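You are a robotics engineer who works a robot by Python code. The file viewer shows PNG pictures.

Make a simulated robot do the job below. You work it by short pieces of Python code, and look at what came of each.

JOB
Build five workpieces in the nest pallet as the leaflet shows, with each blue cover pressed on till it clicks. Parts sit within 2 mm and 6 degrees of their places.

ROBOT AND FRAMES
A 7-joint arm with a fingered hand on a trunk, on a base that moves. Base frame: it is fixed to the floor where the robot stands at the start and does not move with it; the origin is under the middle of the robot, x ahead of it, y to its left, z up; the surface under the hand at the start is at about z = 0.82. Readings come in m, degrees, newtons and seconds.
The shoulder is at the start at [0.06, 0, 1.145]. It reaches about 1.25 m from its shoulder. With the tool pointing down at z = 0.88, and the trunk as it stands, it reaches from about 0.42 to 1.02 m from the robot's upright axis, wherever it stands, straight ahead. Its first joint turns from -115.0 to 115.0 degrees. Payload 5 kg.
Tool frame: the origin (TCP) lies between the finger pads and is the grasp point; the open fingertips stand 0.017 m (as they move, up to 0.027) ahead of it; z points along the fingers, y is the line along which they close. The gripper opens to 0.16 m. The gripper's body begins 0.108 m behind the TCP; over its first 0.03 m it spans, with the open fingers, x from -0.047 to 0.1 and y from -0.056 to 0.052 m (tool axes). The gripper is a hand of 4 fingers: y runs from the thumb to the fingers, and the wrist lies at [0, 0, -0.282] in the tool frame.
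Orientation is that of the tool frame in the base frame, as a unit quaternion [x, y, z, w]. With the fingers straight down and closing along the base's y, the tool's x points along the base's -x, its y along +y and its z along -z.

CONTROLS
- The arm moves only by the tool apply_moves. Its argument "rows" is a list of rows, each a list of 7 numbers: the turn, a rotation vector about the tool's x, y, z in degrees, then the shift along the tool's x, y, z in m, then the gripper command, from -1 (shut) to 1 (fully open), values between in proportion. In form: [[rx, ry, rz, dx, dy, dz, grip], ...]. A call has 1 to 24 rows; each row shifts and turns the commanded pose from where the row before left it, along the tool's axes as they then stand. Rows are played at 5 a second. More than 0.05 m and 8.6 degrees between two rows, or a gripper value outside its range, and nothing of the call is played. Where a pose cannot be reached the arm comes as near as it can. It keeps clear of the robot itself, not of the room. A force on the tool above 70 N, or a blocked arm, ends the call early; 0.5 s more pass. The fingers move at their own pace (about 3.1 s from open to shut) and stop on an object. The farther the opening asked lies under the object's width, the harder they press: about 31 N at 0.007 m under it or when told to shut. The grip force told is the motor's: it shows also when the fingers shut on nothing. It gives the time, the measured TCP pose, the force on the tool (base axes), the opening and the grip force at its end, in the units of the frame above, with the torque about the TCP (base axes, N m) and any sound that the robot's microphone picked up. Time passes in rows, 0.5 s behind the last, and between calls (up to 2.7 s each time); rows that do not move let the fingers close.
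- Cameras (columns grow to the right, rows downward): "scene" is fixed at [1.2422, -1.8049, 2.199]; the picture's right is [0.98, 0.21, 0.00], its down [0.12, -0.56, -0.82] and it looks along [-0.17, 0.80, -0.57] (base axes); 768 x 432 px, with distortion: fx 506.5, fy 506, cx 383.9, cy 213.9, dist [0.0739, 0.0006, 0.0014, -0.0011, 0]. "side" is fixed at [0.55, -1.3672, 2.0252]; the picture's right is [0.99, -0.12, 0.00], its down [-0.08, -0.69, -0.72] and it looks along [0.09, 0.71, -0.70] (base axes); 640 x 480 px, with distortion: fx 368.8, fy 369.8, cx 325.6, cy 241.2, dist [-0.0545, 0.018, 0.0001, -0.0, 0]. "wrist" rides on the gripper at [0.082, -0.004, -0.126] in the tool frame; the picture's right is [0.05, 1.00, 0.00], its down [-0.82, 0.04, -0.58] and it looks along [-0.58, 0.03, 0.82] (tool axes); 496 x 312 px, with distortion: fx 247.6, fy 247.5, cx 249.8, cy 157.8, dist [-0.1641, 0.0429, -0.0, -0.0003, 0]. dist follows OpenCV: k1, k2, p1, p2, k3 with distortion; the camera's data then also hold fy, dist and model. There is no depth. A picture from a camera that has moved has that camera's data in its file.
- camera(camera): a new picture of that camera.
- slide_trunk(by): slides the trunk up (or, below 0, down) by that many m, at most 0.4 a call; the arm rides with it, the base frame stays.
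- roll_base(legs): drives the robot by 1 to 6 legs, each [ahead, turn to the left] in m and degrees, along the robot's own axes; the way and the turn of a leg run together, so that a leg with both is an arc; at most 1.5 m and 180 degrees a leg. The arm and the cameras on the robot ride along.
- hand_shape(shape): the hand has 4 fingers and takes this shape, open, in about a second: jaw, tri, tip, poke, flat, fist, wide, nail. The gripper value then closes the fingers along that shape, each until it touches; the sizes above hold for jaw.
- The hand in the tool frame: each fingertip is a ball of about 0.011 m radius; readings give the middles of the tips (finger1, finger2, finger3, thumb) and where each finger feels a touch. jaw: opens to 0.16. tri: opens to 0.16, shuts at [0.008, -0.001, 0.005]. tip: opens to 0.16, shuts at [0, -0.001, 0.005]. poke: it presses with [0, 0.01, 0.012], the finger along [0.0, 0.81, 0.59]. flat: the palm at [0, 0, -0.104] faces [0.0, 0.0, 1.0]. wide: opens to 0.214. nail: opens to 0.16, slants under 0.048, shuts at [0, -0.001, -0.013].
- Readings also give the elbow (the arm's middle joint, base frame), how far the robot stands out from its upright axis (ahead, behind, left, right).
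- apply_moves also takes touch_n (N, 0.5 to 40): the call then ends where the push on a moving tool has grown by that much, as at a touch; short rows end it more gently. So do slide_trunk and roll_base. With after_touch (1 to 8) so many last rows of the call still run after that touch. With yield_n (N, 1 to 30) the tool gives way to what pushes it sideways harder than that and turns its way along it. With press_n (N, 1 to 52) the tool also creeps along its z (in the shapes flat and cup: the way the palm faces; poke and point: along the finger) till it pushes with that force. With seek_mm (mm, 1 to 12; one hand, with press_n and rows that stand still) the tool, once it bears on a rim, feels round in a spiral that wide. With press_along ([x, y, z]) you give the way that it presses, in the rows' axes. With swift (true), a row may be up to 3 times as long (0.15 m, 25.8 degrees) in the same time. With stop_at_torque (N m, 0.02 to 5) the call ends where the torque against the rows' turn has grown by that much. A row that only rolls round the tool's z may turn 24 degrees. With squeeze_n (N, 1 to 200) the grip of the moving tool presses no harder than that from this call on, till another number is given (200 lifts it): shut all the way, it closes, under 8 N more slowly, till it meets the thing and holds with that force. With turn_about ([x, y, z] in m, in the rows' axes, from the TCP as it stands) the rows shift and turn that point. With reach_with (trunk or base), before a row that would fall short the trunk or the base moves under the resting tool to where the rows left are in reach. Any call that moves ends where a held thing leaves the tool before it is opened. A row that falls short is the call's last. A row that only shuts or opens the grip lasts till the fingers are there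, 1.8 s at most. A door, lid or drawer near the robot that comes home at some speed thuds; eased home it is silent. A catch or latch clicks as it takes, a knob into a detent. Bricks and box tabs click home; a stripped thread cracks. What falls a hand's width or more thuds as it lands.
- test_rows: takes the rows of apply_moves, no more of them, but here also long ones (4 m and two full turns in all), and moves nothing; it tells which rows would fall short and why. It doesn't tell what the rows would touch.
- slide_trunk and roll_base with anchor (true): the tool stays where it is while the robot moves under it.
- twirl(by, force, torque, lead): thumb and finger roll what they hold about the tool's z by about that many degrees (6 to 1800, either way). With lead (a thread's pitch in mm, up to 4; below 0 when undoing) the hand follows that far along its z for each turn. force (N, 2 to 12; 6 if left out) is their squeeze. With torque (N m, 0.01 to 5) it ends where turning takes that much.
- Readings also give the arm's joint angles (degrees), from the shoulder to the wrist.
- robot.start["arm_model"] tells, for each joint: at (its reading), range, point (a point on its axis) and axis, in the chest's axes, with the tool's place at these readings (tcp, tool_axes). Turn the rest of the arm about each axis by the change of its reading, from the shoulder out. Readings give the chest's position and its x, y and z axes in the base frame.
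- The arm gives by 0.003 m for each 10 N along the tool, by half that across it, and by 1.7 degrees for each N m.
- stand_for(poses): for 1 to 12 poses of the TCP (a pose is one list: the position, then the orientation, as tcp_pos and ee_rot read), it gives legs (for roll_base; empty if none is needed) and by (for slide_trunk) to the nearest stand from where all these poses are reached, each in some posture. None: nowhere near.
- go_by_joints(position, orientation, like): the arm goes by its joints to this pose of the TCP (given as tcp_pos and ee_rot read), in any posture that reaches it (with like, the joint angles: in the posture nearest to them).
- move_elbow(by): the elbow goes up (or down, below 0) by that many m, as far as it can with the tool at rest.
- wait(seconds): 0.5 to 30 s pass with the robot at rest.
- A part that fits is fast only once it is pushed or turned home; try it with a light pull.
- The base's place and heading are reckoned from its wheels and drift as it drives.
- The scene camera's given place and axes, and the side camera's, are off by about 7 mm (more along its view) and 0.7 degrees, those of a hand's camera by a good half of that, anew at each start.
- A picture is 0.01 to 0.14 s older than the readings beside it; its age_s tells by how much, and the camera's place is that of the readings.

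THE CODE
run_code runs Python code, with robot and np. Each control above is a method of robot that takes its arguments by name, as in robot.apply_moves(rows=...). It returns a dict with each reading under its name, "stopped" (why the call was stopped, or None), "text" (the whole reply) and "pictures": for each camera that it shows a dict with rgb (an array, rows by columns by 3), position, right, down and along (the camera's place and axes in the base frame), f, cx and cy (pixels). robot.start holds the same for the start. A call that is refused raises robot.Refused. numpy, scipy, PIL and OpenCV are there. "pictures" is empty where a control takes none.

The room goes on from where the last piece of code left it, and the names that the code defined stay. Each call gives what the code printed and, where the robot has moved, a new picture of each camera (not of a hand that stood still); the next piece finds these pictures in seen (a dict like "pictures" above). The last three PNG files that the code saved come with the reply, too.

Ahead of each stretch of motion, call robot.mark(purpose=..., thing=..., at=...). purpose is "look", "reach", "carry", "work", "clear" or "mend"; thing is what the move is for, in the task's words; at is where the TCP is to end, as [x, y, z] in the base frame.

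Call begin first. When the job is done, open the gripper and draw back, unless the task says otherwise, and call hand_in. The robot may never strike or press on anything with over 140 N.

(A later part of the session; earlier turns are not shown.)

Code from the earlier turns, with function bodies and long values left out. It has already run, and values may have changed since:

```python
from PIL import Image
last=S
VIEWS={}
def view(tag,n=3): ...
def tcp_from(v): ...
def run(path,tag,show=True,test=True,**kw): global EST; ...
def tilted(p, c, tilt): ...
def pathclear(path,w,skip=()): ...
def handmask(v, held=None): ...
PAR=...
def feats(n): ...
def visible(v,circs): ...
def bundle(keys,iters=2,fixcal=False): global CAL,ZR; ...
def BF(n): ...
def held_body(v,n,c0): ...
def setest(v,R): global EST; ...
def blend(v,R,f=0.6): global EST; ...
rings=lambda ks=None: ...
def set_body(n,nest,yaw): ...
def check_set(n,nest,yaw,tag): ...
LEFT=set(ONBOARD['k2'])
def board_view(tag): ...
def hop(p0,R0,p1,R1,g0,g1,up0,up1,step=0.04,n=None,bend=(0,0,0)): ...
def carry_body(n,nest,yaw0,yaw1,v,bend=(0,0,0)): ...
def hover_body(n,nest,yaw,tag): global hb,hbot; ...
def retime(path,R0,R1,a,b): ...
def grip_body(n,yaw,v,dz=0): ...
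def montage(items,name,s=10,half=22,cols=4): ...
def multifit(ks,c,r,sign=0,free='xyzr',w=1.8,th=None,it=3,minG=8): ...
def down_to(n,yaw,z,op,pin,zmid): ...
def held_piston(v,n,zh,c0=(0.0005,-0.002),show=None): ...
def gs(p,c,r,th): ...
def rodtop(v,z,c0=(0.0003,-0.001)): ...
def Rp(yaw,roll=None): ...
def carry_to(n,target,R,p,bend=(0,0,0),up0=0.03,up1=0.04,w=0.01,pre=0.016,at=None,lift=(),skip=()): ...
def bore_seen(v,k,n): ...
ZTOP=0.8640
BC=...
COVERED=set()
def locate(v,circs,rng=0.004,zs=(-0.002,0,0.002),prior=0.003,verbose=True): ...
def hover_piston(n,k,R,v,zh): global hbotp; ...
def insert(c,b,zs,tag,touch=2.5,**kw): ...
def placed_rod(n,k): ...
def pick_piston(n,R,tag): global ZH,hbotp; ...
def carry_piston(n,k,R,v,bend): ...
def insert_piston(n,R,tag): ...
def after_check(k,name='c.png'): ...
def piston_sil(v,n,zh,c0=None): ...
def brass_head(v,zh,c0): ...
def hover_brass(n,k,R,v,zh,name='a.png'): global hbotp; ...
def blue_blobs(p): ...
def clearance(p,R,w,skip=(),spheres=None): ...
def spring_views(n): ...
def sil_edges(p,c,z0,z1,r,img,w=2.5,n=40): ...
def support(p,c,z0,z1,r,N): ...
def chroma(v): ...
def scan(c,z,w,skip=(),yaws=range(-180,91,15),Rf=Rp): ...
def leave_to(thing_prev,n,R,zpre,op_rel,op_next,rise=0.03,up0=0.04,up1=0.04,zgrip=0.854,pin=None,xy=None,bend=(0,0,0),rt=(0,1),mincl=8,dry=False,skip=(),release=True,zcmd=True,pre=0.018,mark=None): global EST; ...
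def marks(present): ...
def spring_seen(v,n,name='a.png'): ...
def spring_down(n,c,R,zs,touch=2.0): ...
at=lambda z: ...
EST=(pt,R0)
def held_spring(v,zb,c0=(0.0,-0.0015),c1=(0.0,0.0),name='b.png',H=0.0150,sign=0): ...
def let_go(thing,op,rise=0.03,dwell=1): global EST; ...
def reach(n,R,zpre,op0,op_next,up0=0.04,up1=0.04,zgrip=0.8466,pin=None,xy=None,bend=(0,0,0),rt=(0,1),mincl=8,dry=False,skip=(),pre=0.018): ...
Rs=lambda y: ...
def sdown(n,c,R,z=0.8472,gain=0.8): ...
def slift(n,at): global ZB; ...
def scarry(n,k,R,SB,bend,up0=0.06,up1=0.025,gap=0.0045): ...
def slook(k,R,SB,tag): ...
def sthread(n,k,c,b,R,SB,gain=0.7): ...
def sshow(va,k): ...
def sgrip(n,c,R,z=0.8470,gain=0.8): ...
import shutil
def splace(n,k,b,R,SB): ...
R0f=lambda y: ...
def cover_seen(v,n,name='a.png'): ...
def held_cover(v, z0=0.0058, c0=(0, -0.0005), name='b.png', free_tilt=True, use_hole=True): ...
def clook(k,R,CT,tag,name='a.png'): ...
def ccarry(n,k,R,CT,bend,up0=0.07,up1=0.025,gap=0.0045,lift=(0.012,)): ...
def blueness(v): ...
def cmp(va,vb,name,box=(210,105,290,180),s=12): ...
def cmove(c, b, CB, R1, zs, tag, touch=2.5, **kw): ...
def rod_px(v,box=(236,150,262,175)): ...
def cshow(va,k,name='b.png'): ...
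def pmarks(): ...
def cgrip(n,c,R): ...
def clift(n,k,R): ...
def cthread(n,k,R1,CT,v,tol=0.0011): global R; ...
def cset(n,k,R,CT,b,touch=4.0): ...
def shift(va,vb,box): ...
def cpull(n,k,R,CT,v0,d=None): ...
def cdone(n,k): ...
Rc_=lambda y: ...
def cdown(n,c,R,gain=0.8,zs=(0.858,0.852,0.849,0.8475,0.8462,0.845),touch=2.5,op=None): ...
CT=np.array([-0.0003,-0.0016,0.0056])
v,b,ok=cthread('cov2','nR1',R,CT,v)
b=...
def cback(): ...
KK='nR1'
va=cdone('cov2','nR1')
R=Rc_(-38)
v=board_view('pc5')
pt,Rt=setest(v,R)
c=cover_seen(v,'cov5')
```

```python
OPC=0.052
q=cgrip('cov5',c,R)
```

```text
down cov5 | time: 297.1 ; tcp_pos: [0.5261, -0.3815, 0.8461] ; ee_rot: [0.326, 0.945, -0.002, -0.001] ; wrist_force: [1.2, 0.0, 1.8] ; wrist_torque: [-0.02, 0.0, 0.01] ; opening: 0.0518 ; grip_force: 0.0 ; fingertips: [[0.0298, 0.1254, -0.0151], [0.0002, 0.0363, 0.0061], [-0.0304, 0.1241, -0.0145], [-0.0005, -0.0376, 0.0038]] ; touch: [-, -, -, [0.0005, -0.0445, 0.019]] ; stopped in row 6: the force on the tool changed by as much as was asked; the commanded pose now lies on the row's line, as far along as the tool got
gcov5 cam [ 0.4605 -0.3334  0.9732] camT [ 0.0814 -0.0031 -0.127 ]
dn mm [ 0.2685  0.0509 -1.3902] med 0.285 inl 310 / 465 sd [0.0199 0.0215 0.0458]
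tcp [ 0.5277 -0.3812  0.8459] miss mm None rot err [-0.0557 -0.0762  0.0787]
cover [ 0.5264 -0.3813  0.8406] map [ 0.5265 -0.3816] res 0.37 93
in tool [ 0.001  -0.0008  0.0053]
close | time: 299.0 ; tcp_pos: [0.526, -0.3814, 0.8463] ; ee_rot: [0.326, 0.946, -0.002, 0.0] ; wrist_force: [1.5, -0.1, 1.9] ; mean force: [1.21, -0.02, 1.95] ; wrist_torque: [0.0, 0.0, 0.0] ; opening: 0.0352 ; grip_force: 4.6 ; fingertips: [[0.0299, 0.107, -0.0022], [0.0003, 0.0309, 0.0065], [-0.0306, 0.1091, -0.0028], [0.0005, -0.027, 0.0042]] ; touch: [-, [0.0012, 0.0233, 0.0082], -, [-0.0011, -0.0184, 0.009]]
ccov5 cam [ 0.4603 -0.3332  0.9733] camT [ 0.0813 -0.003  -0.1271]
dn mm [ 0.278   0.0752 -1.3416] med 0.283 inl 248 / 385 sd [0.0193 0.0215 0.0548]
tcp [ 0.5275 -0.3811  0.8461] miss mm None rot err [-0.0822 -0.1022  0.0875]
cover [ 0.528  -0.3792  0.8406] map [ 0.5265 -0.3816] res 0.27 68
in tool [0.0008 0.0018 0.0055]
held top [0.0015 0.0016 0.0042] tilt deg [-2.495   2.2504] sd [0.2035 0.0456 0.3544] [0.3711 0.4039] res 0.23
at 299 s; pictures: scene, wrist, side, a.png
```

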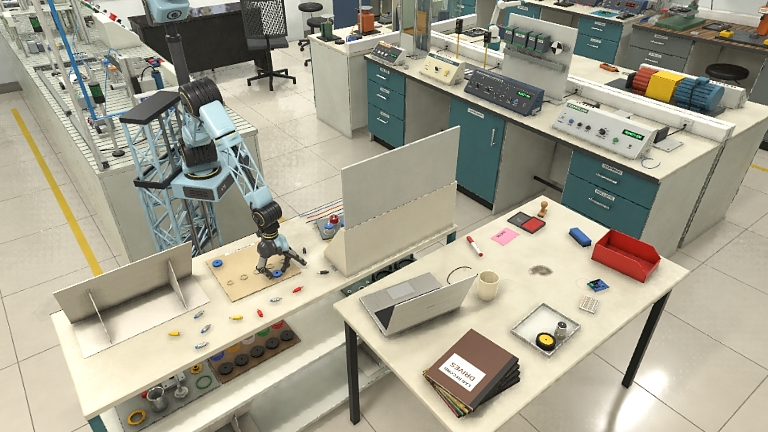

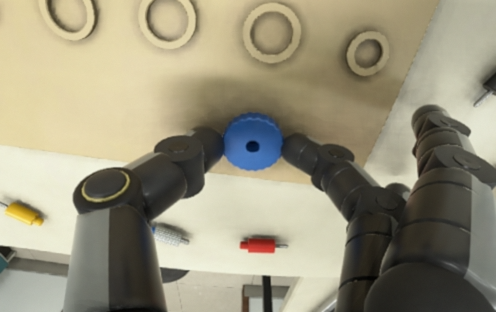

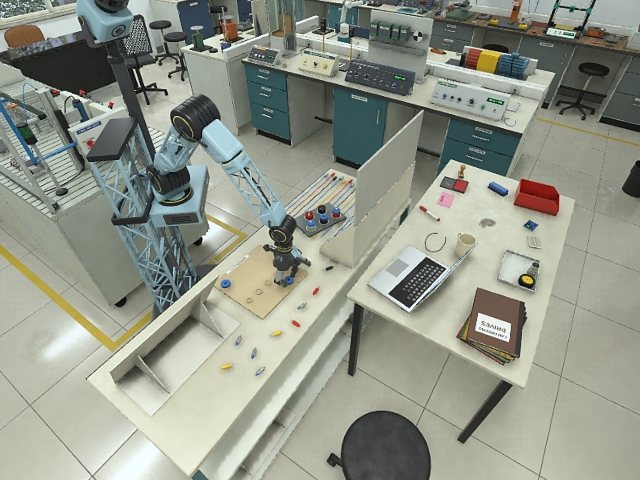

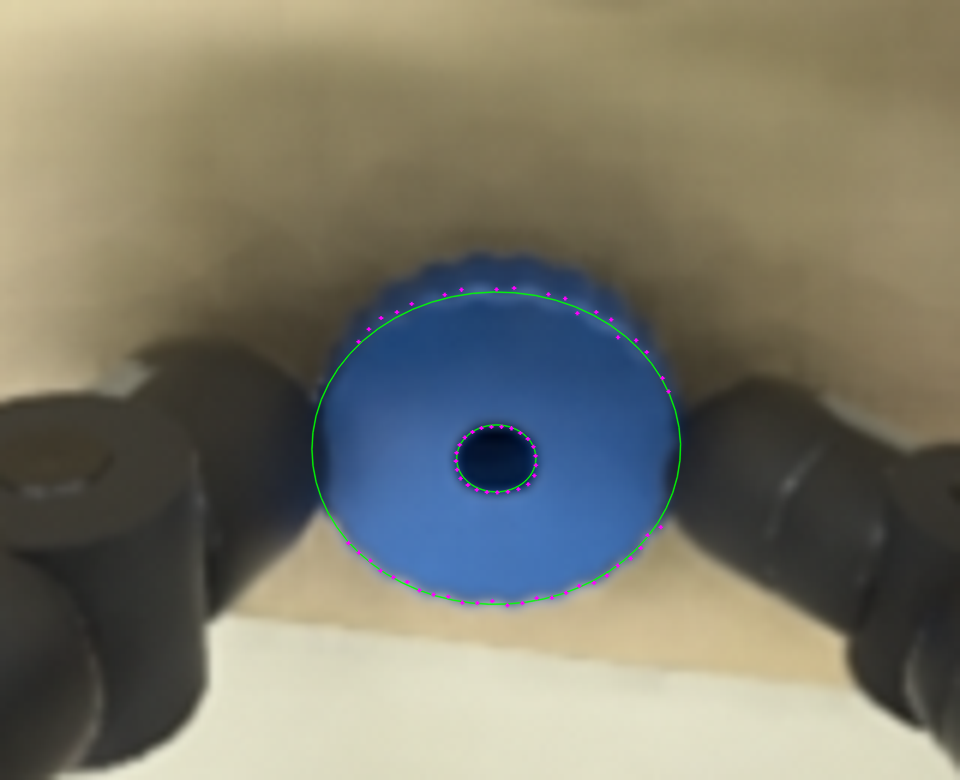

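```python
x0=held_cover(VIEWS['ccov5'],0.0058,c0=(0.001,0.0016),name='c.png')
def clift(n,k,R,c0=(0,-0.0005)):
    robot.mark(purpose='carry',thing='blue cover',at=[*map(float,BC[k]),0.878])
    pt=EST[0]
    r=run([(pt+[0,0,d],R,-1) for d in (0.003,0.007,0.014)],'lift')
    LEFT.discard(n)
    v=view('t'+n); x=held_cover(v,0.0058,c0=c0)
    v['held']=[(np.array([0,0,0.006]),0.0215),(np.array([0,0,0.014]),0.0215)]; locate(v,visible(v,marks(LEFT))); blend(v,R); return x
x=clift('cov5','nB2',R,c0=(0.001,0.001))
```

```text
held top [0.0014 0.0018 0.0049] tilt deg [-1.025   0.2734] sd [0.1839 0.0462 0.3275] [0.377  0.3969] res 0.24
lift | time: 300.0 ; tcp_pos: [0.526, -0.3812, 0.8611] ; ee_rot: [0.326, 0.945, -0.002, -0.001] ; wrist_force: [0.2, 0.6, 0.7] ; wrist_torque: [-0.01, 0.03, 0.03] ; opening: 0.0349 ; grip_force: 5.6 ; fingertips: [[0.0299, 0.1009, 0.001], [-0.0003, 0.0291, 0.007], [-0.0305, 0.1072, -0.0012], [0.0004, -0.0285, 0.0035]] ; touch: [-, [0.0005, 0.0215, 0.0074], -, [-0.0014, -0.017, 0.0087]]
tcov5 cam [ 0.4603 -0.3323  0.9869] camT [ 0.0819 -0.0026 -0.1257]
held top [0.002  0.0014 0.0035] tilt deg [-1.1264  4.1332] sd [0.1943 0.0433 0.3341] [0.355  0.3451] res 0.24
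dn mm [-0.0135 -1.1404 -1.0035] med 0.258 inl 272 / 370 sd [0.0223 0.0236 0.0667]
at 300 s; pictures: scene, wrist, side, c.png, b.png
```

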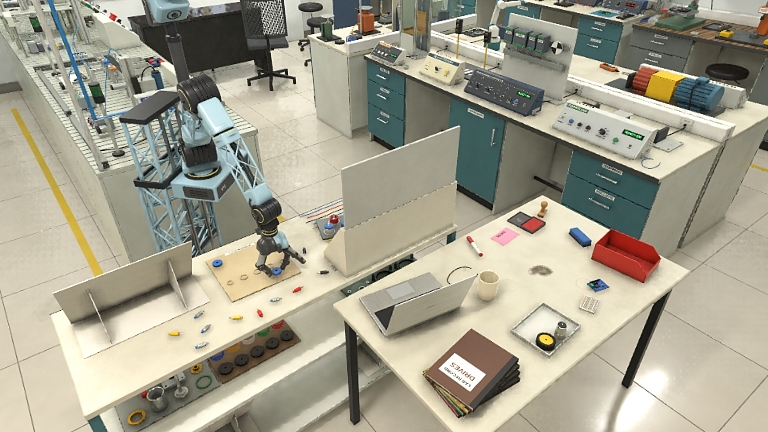

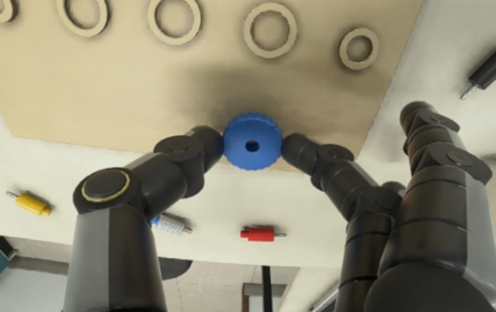

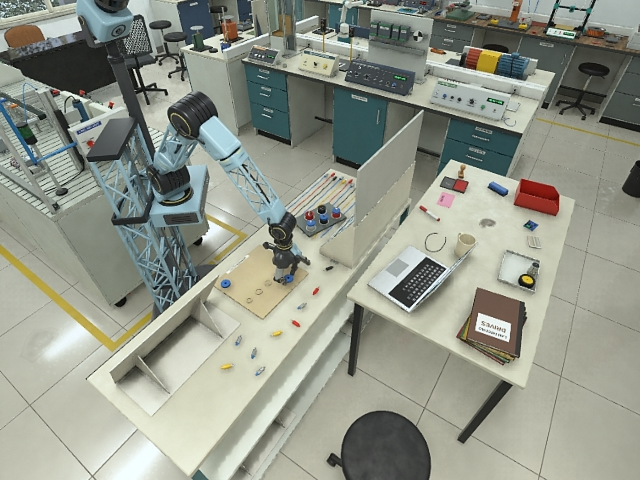

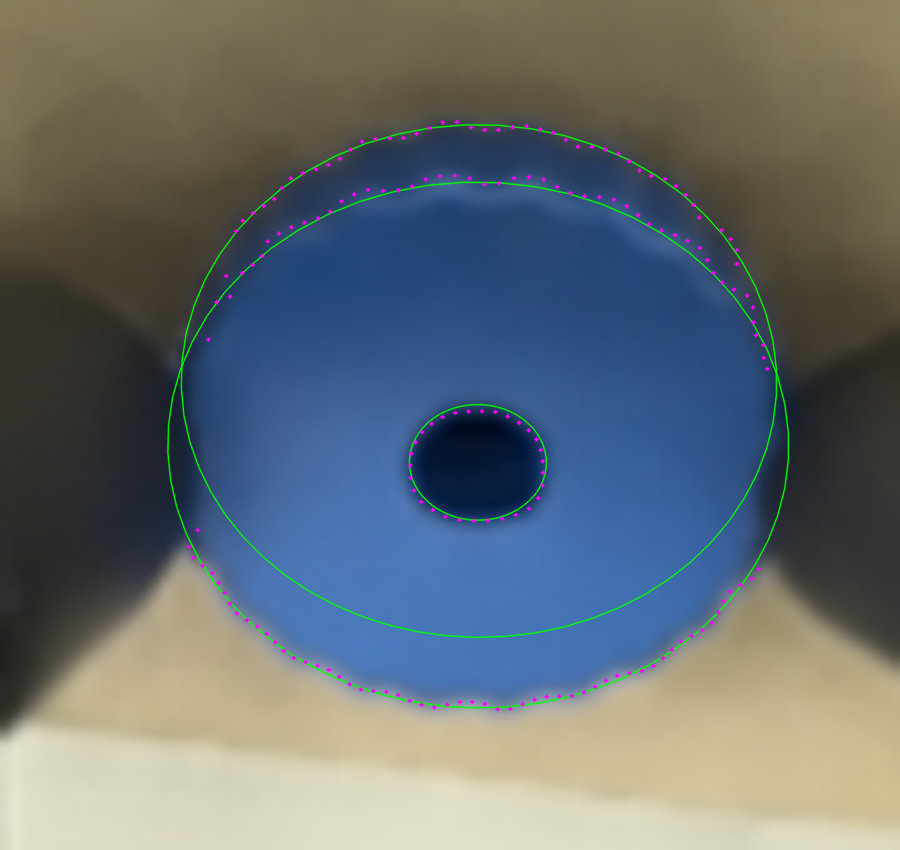

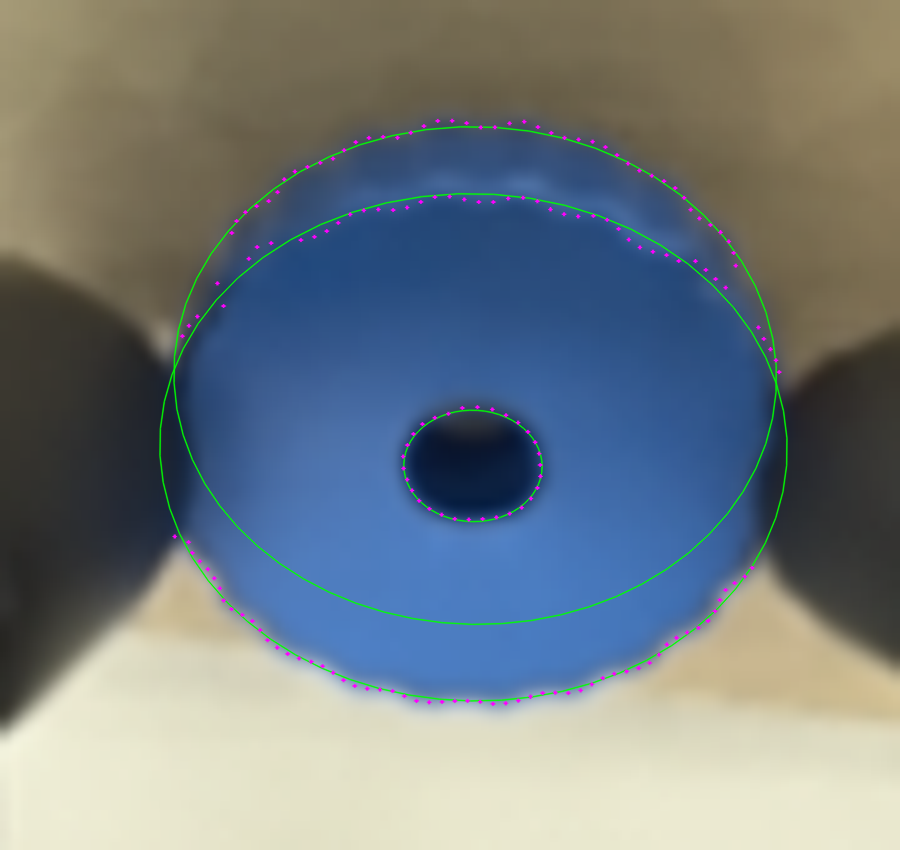

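```python
CT=np.array([0.0007,0.0012,0.0060]); R=Rp(-30,-1.3)
v,b=ccarry('cov5','nB2',R,CT,bend=(-0.08,0.04,0))
x=held_cover(v,0.0058,c0=(0.001,0.001))
```

```text
place clearance (np.float64(0.015822741555415416), 'blk2')
16 ['0.872', '0.901', '0.916', '0.924', '0.930', '0.934', '0.937', '0.939', '0.940', '0.940', '0.939', '0.937', '0.934', '0.921', '0.912', '0.907'] ['35', '60', '50', '58', '74', '64', '51', '41', '43', '38', '40', '41', '33', '27', '20', '17']
carry cov5 | time: 303.7 ; tcp_pos: [0.7194, 0.0439, 0.9085] ; ee_rot: [0.261, 0.965, -0.01, -0.003] ; wrist_force: [-0.6, -0.2, -0.1] ; wrist_torque: [-0.01, 0.0, 0.01] ; opening: 0.0343 ; grip_force: 5.0 ; fingertips: [[0.0299, 0.1012, 0.0017], [0.0009, 0.0305, 0.0059], [-0.0305, 0.1072, -0.0012], [0.0003, -0.0265, 0.0042]] ; touch: [-, [0.0011, 0.0229, 0.007], -, [-0.0012, -0.0166, 0.0085]]
hcov5 cam [0.6484 0.0849 1.0352] camT [ 0.0821 -0.003  -0.1266]
dn mm [ 0.1131 -2.3376  0.3387] med 0.256 inl 258 / 373 sd [0.031  0.0428 0.0771]
tcp [0.7196 0.0428 0.9091] miss mm [ 0.775  -0.4265  1.7217] rot err [ 0.2555  0.1246 -0.2492]
cover bottom world [0.7195 0.0442 0.8907] off mm [ 0.7406 -0.344 ] top z 0.903127709042583
held top [0.0016 0.0014 0.0041] tilt deg [-1.0787  2.1697] sd [0.2017 0.046  0.3582] [0.3832 0.4523] res 0.3
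at 304 s; pictures: scene, wrist, side, a.png, b.png
```

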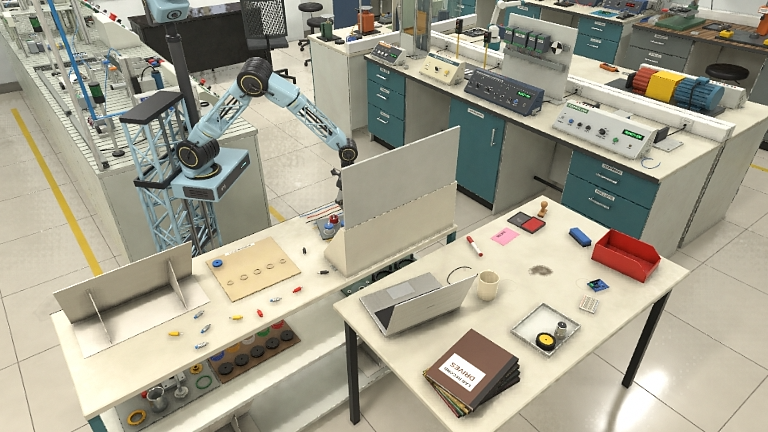

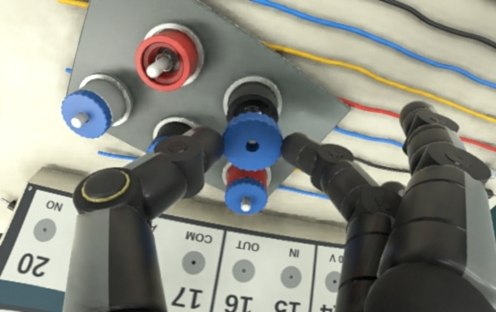

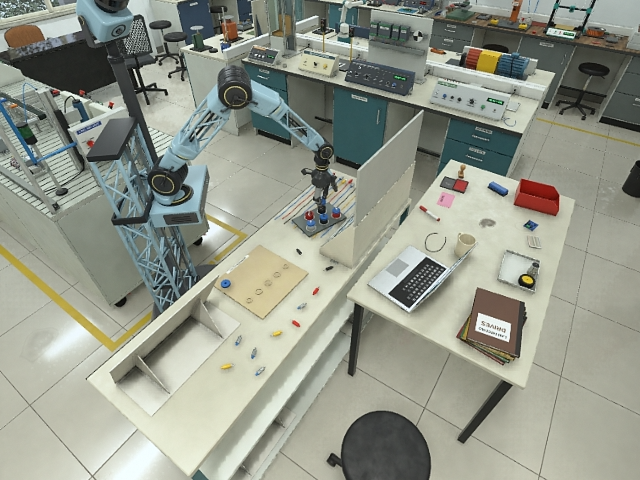

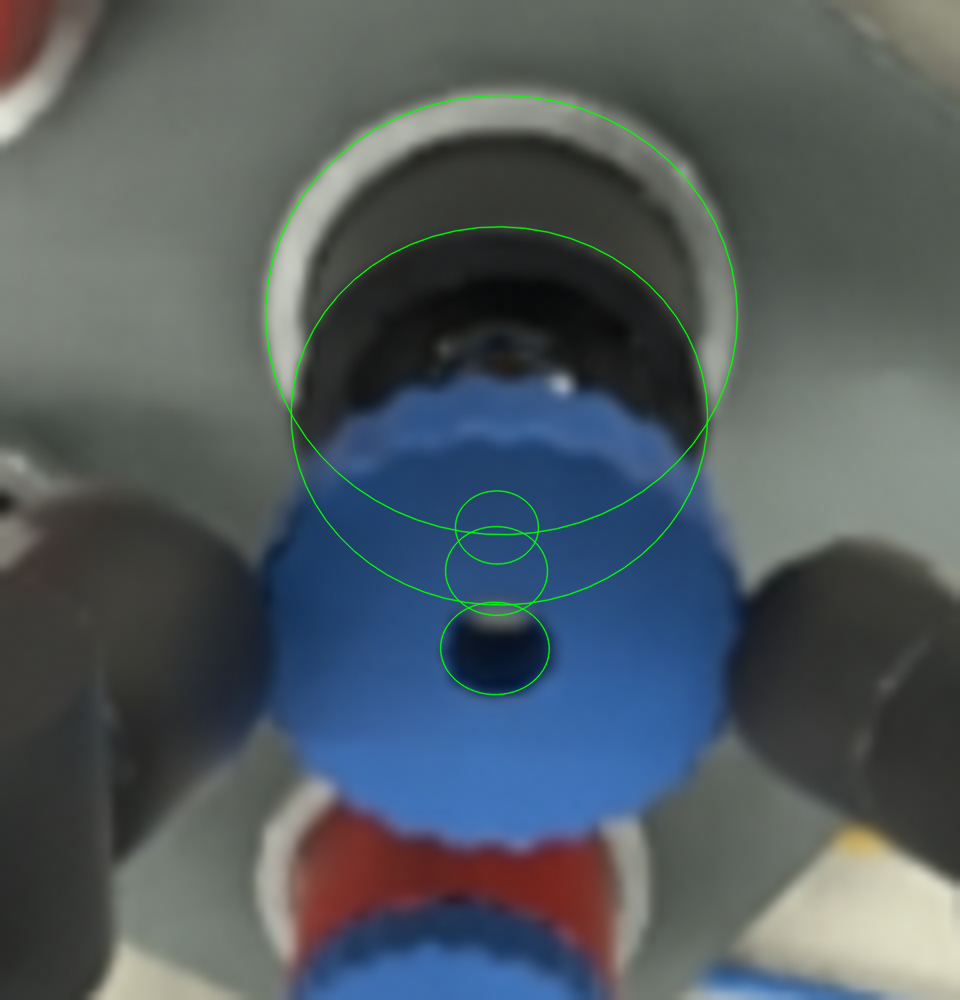

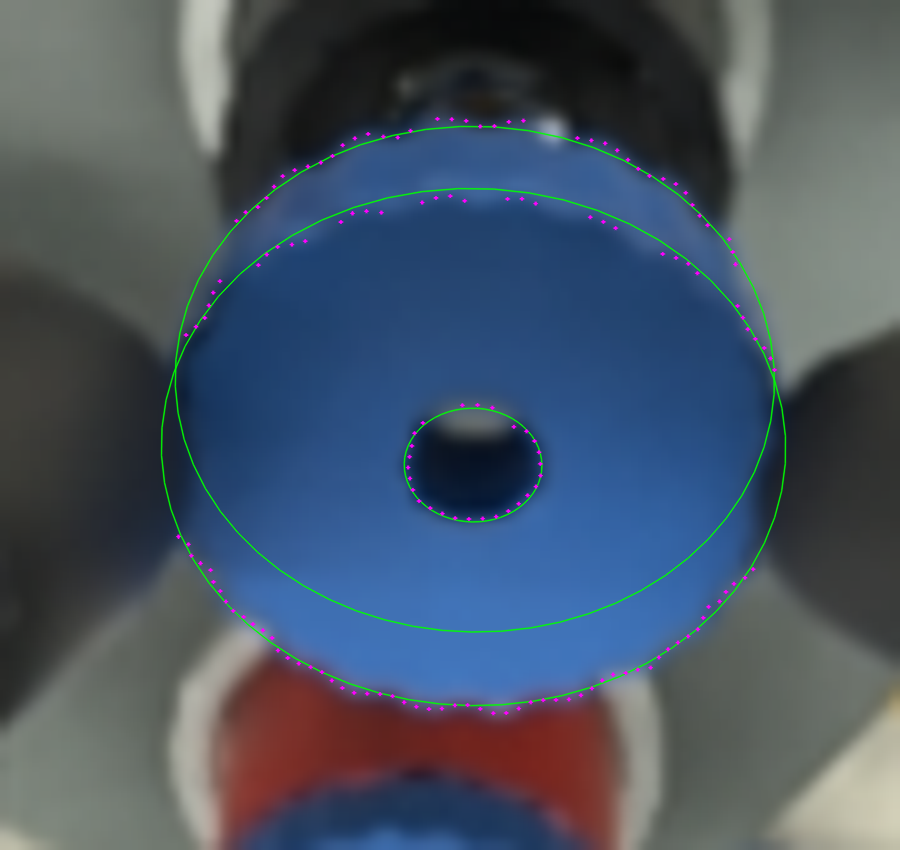

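```python
def pmarks():
    return rings()+[([*BC[k],ZTOP],PAR['r_body'],0) for k in BC if k not in COVERED]
CT=np.array([0.0006,0.0014,0.0060])
locate(v,visible(v,pmarks())); pt,Rt=setest(v,R); print((pt+Rt.apply(CT)-[*BC['nB2'],0])*1e3)
v,b,ok=cthread('cov5','nB2',R,CT,v); print(ok)
if ok and np.linalg.norm(b[:2]-BC['nB2'])<0.0018:
    shutil.copy('a.png','c.png')
    v,b,sn=cset('cov5','nB2',R,CT,b); print(sn)
```

```text
dn mm [ 0.1474 -2.2246  0.7692] med 0.203 inl 191 / 254 sd [0.031  0.0527 0.1097]
tcp [0.7197 0.0429 0.9096] miss mm [0.0343 0.1131 0.4305] rot err [ 0.2555  0.1246 -0.2492]
[  0.9889  -0.1639 903.5537]
align | time: 304.6 ; tcp_pos: [0.7191, 0.0433, 0.9034] ; ee_rot: [0.261, 0.965, -0.01, -0.003] ; wrist_force: [0.1, -0.6, 1.3] ; wrist_torque: [0.01, 0.0, -0.03] ; opening: 0.0343 ; grip_force: 5.5 ; fingertips: [[0.03, 0.1003, 0.002], [0.0001, 0.0309, 0.0069], [-0.0305, 0.1072, -0.0012], [0.0003, -0.0265, 0.0042]] ; touch: [-, [0.0008, 0.0233, 0.0072], -, [-0.0014, -0.0172, 0.0069]]
alcov5 cam [0.6494 0.0839 1.0303] camT [ 0.0807 -0.0027 -0.1268]
dn mm [-0.6763 -0.9753  0.2182] med 0.17 inl 186 / 248 sd [0.0292 0.0473 0.0986]
tcp [0.7201 0.043  0.9043] miss mm [ 1.0348 -0.2099 -0.4153] rot err [ 0.2194 -0.0016 -0.3182]
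cover bottom world [0.7202 0.0445 0.8859] off mm [ 1.41   -0.0375] top z 0.8982840040901334
not aligned
False
at 305 s; pictures: scene, wrist, side, a.png
```

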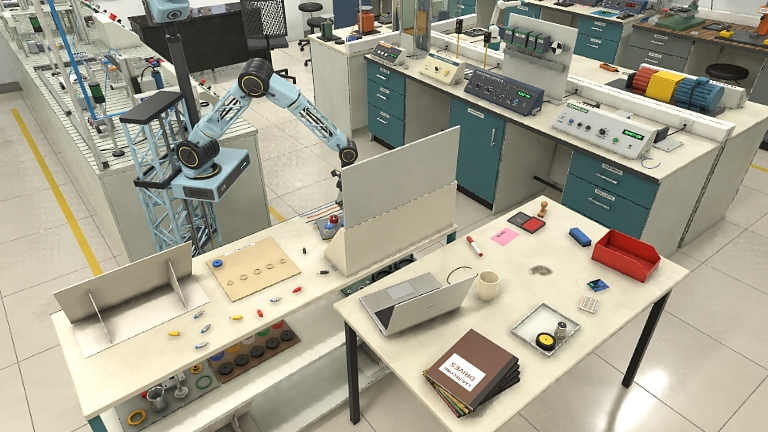

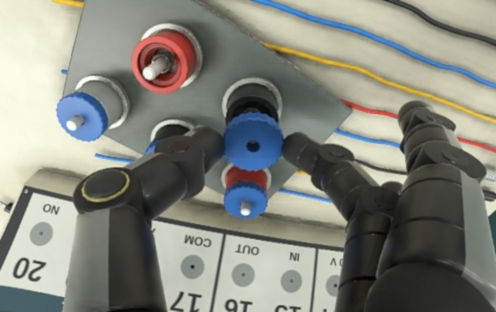

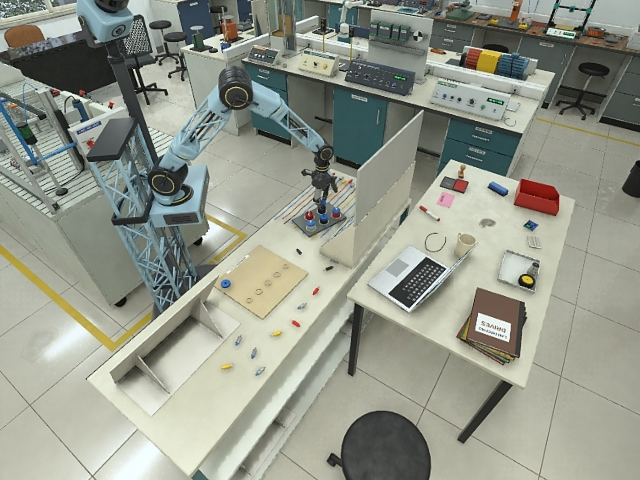

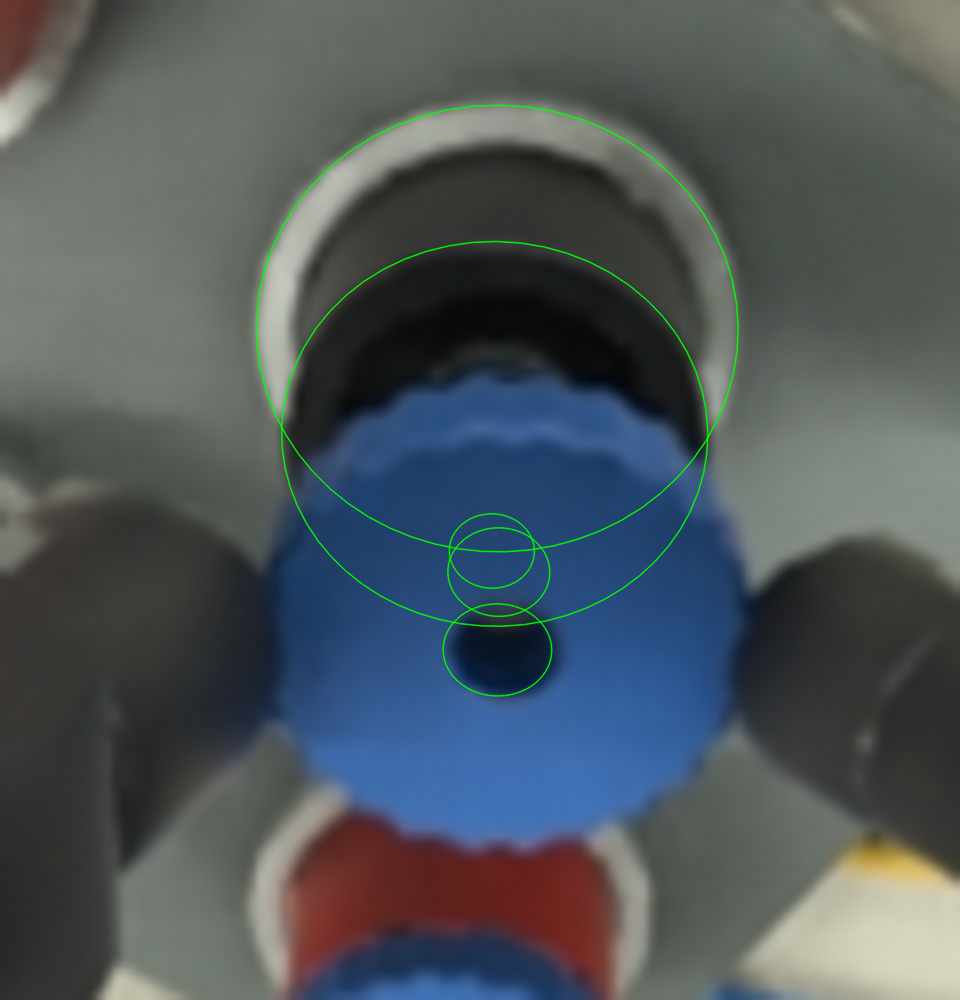

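```python
x=held_cover(v,0.0058,c0=(0.001,0.0018))
CT=np.array([0.0006,x[1],0.0060]); CB=CT+R.inv().apply([0,0,-0.0124]); k='nB2'
pt,Rt=tcp_from(v); b=pt+Rt.apply(CB); c=BC[k]+R.apply([0.0001,0.0003,0])[:2]; print((b[:2]-c)*1e3)
cmove(b[:2]+0.75*(c-b[:2]),b,CB,R,[0.8859],'align',touch=2.0)
v,b=clook(k,R,CT,'al2cov5'); x=held_cover(v,0.0058,c0=(0.001,0.0018)); CT[1]=x[1]; CB=CT+R.inv().apply([0,0,-0.0124])
pt,Rt=tcp_from(v); b=pt+Rt.apply(CB); print((b[:2]-c)*1e3)
if np.linalg.norm(c-b[:2])<0.0011:
    v,b,ok=cthread('cov5','nB2',R,CT,v); print(ok)
    if ok and np.linalg.norm(b[:2]-BC['nB2'])<0.0018:
        shutil.copy('a.png','c.png')
        v,b,sn=cset('cov5','nB2',R,CT,b); print(sn)
```

```text
held top [0.002  0.0019 0.0035] tilt deg [0.3752 2.7696] sd [0.2064 0.0478 0.3621] [0.3985 0.4249] res 0.32
[1.6121 0.1068]
align | time: 305.1 ; tcp_pos: [0.7171, 0.0434, 0.9043] ; ee_rot: [0.261, 0.965, -0.01, -0.003] ; wrist_force: [0.4, -0.3, 0.2] ; wrist_torque: [-0.02, 0.01, 0.03] ; opening: 0.0343 ; grip_force: 4.5 ; fingertips: [[0.03, 0.1003, 0.002], [0.0001, 0.0309, 0.0069], [-0.0305, 0.1072, -0.0012], [0.0003, -0.0265, 0.0042]] ; touch: [-, [0.0009, 0.0227, 0.0072], -, [-0.0011, -0.0164, 0.0074]]
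al2cov5 cam [0.6469 0.084  1.0294] camT [ 0.0812 -0.0029 -0.125 ]
dn mm [0.8594 0.0386 0.6527] med 0.195 inl 179 / 233 sd [0.0328 0.055  0.1141]
tcp [0.7191 0.0439 0.9039] miss mm [ 0.19    1.027  -0.4697] rot err [ 0.1502  0.0193 -0.3301]
cover bottom world [0.7195 0.0458 0.8854] off mm [0.65   1.3411] top z 0.8978278952185872
held top [0.002  0.0019 0.0035] tilt deg [0.5521 2.5671] sd [0.2016 0.0475 0.3539] [0.3887 0.4226] res 0.28
[0.5957 1.0468]
at 305 s; pictures: scene, wrist, side, a.png, b.png
```

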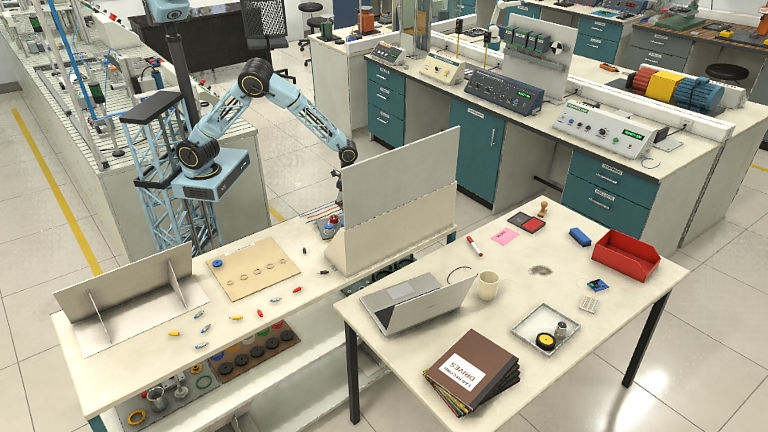

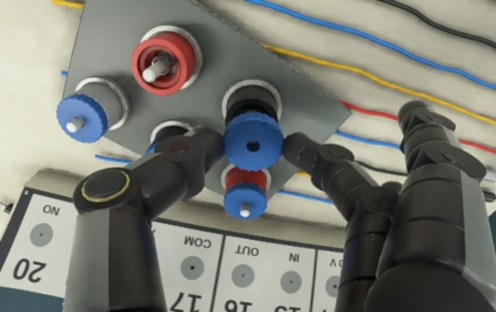

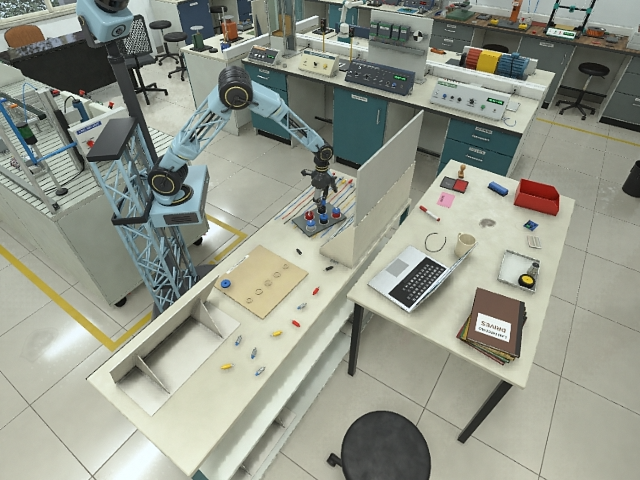

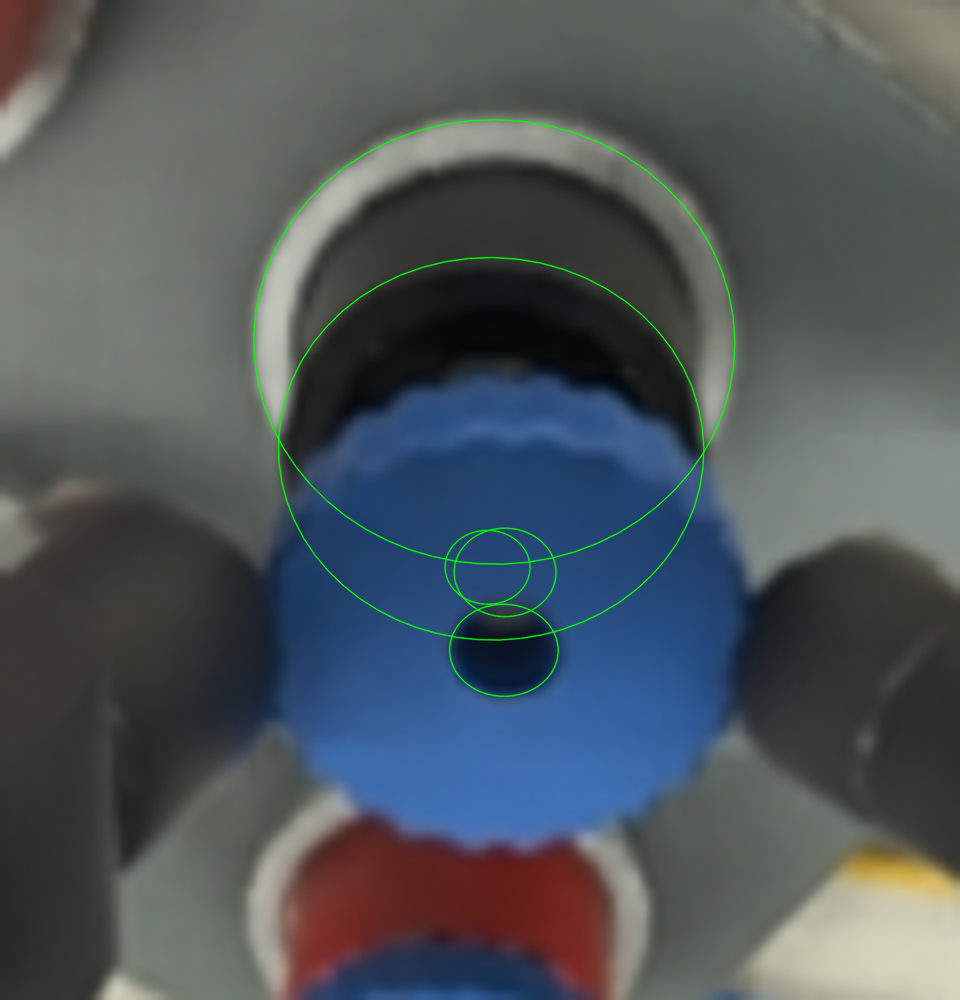

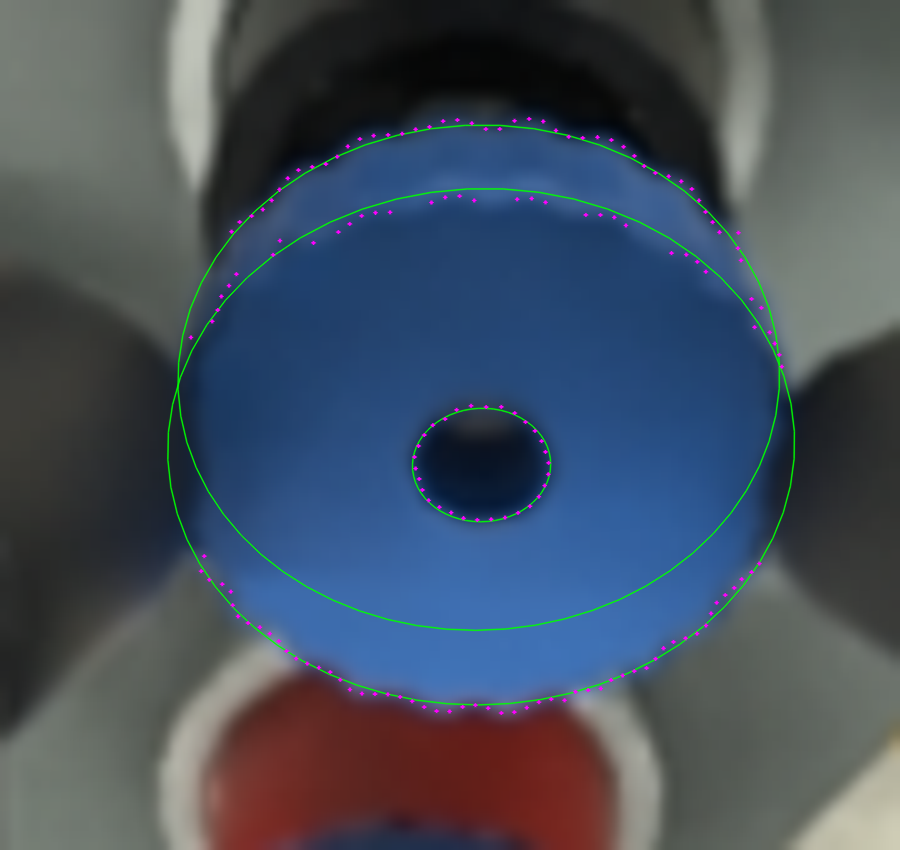

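```python
R1=Rp(-30,-0.7); CB=CT+R1.inv().apply([0,0,-0.0124]); b=pt+Rt.apply(CB); print((b[:2]-c)*1e3)
cmove(b[:2]+0.7*(c-b[:2]),b,CB,R1,[0.885,0.8835,0.882,0.880,0.877,0.874,0.870,0.867],'thread',touch=2.5); R=R1
ok=not last['stopped']; v,b=clook(k,R,CT,'icov5')
if ok and np.linalg.norm(b[:2]-BC['nB2'])<0.0018:
    shutil.copy('a.png','c.png')
    v,b,sn=cset('cov5','nB2',R,CT,b); print(sn)
```

```text
[0.5301 0.9347]
thread | time: 307.0 ; tcp_pos: [0.7158, 0.0427, 0.8839] ; ee_rot: [0.262, 0.965, -0.006, -0.006] ; wrist_force: [0.3, -0.4, 0.6] ; wrist_torque: [-0.01, 0.02, 0.01] ; opening: 0.0343 ; grip_force: 4.7 ; fingertips: [[0.03, 0.1003, 0.002], [0.0001, 0.0309, 0.0069], [-0.0305, 0.1072, -0.0012], [0.0003, -0.0265, 0.0042]] ; touch: [-, [0.0011, 0.0234, 0.0069], -, [-0.0008, -0.0173, 0.0068]]
icov5 cam [0.6464 0.0833 1.011 ] camT [ 0.0815 -0.0019 -0.1264]
dn mm [-0.0134 -1.845   1.2545] med 0.201 inl 166 / 214 sd [0.0343 0.0569 0.0915]
tcp [0.7176 0.0425 0.8857] miss mm [-0.9618 -0.6008  0.2533] rot err [ 0.1076  0.3753 -0.2394]
cover bottom world [0.7179 0.0445 0.8673] off mm [-0.856 -0.024] top z 0.879650006817462
press on | time: 309.0 ; tcp_pos: [0.7172, 0.0422, 0.878] ; ee_rot: [0.263, 0.965, -0.004, -0.005] ; wrist_force: [0.4, -0.2, 0.8] ; wrist_torque: [0.02, -0.02, 0.02] ; opening: 0.0344 ; grip_force: 4.9 ; fingertips: [[0.03, 0.1003, 0.002], [0.0001, 0.0309, 0.0069], [-0.0305, 0.1072, -0.0012], [0.0003, -0.0265, 0.0042]] ; touch: [-, [0.0007, 0.0226, 0.0075], -, [-0.0011, -0.0171, 0.0064]] ; heard: snap ; stopped in row 7: the force on the tool changed by as much as was asked; the commanded pose now lies on the row's line, as far along as the tool got
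scov5 cam [0.6463 0.0811 1.0046] camT [ 0.0818 -0.0038 -0.126 ]
dn mm [ 0.8855 -0.0343  0.6831] med 0.199 inl 171 / 213 sd [0.034  0.0532 0.09  ]
tcp [0.7184 0.0422 0.8786] miss mm None rot err [ 0.167   0.3918 -0.2562]
cover bottom world [0.7187 0.0442 0.8602] off mm [-0.1095 -0.2843] top z 0.8726199350075564
True
at 309 s; pictures: scene, wrist, side, c.png, a.png
```

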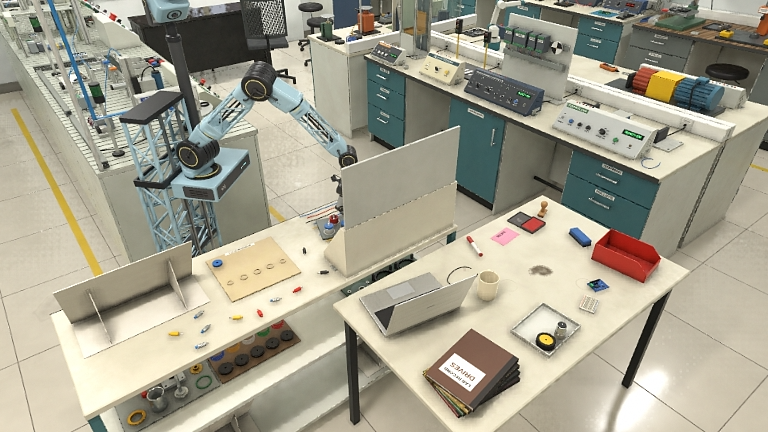

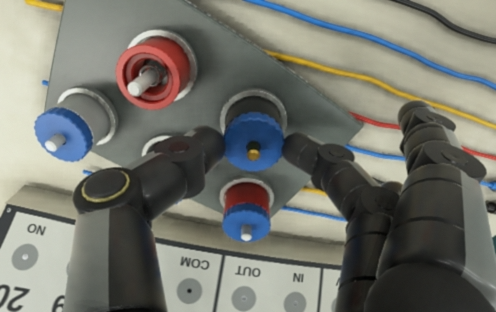

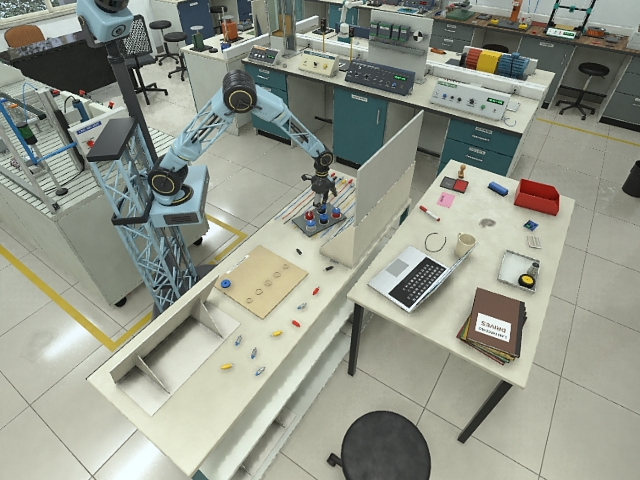

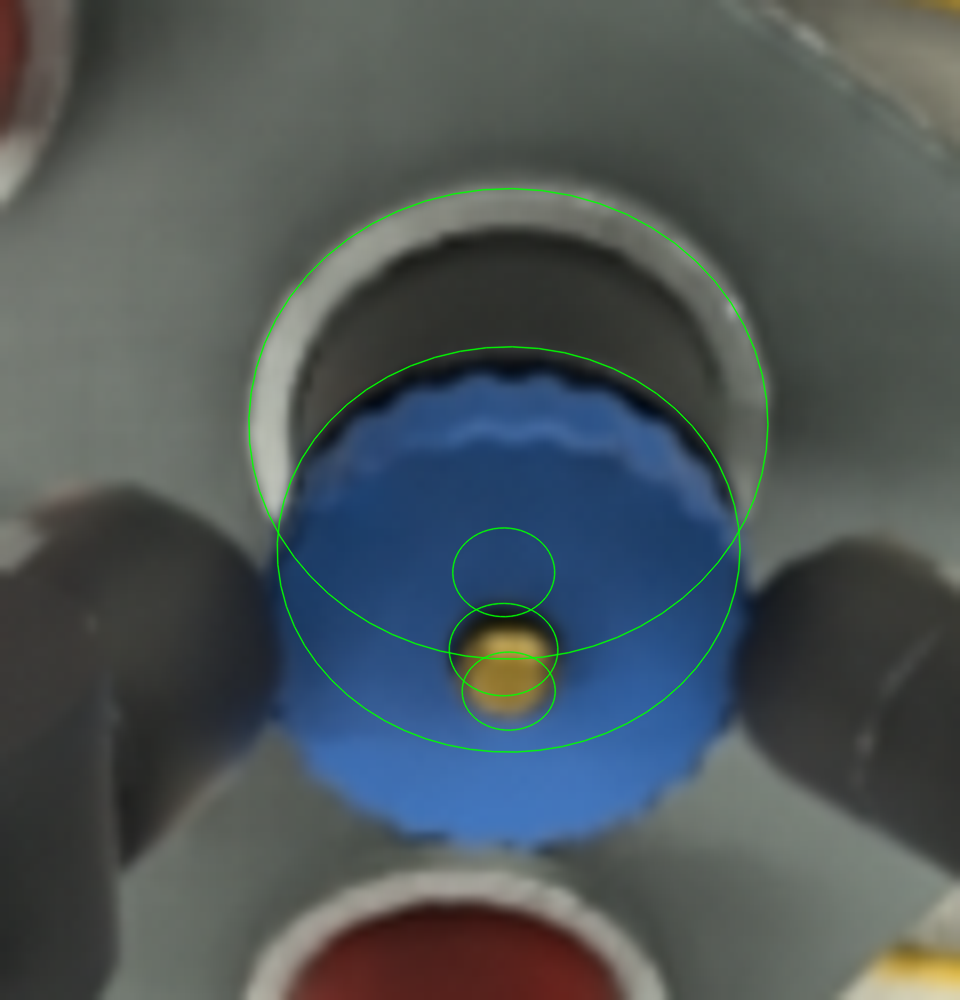

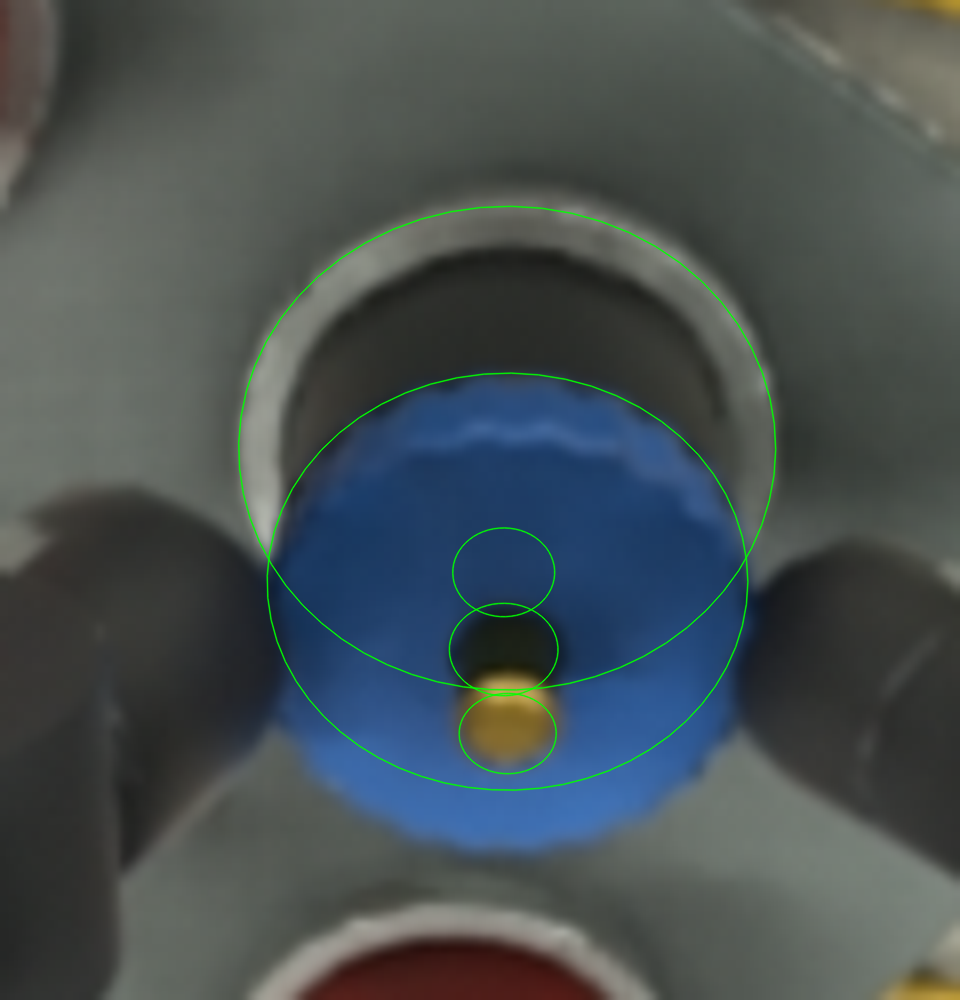

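```python
def cpull(n,k,R,CT,v0,d=None):
    pt=EST[0].copy(); f=max(0,last['wrist_force'][2]); d=d or 0.0009+0.00028*min(f,4); o=int(round(CT[1]*1650))+2
    run([(pt+[0,0,d],R,-1)]*2,'light pull',touch_n=8)
    v,b=clook(k,R,CT,'pull'+n)
    print('lift mm',(EST[0][2]-pt[2])*1e3,'rod',shift(v0,v,(239+o,149,256+o,164)),'cover far rim',shift(v0,v,(236+o,164,260+o,174)),'cover near rim',shift(v0,v,(234+o,109,262+o,121)),'ring',shift(v0,v,(234+o,87,262+o,99)))
    Image.fromarray(np.hstack([np.array(Image.fromarray(q['rgb']).crop((210,85,290,180)).resize((480,570),Image.BICUBIC)) for q in (v0,v)])).save('b.png')
    return v
v=cpull('cov5','nB2',R,CT,v)
```

```text
light pull | time: 309.5 ; tcp_pos: [0.7157, 0.0424, 0.8784] ; ee_rot: [0.263, 0.965, -0.004, -0.006] ; wrist_force: [-0.5, -0.3, -0.7] ; wrist_torque: [0.04, -0.03, 0.0] ; opening: 0.0344 ; grip_force: 4.8 ; fingertips: [[0.03, 0.1003, 0.002], [0.0001, 0.0309, 0.0069], [-0.0305, 0.1072, -0.0012], [0.0003, -0.0265, 0.0042]] ; touch: [-, [0.0004, 0.0233, 0.0071], -, [-0.0014, -0.0162, 0.0065]]
pullcov5 cam [0.6466 0.0814 1.0062] camT [ 0.0805 -0.0028 -0.127 ]
dn mm [ 0.7834 -0.2191 -0.2514] med 0.185 inl 174 / 217 sd [0.0338 0.0501 0.0834]
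tcp [0.7184 0.0423 0.8792] miss mm [ 0.049   0.0569 -0.5242] rot err [ 0.1409  0.4588 -0.2572]
cover bottom world [0.7187 0.0443 0.8608] off mm [-0.082  -0.2357] top z 0.8732184788642356
lift mm 0.5997690124556199 rod (array([ 0.3, -0.2]), 0.963) cover far rim (array([ 0.3, -0.3]), 0.989) cover near rim (array([ 0. , -0.2]), 0.991) ring (array([ 0. , -0.3]), 0.988)
at 310 s; pictures: scene, wrist, side, a.png, b.png
```

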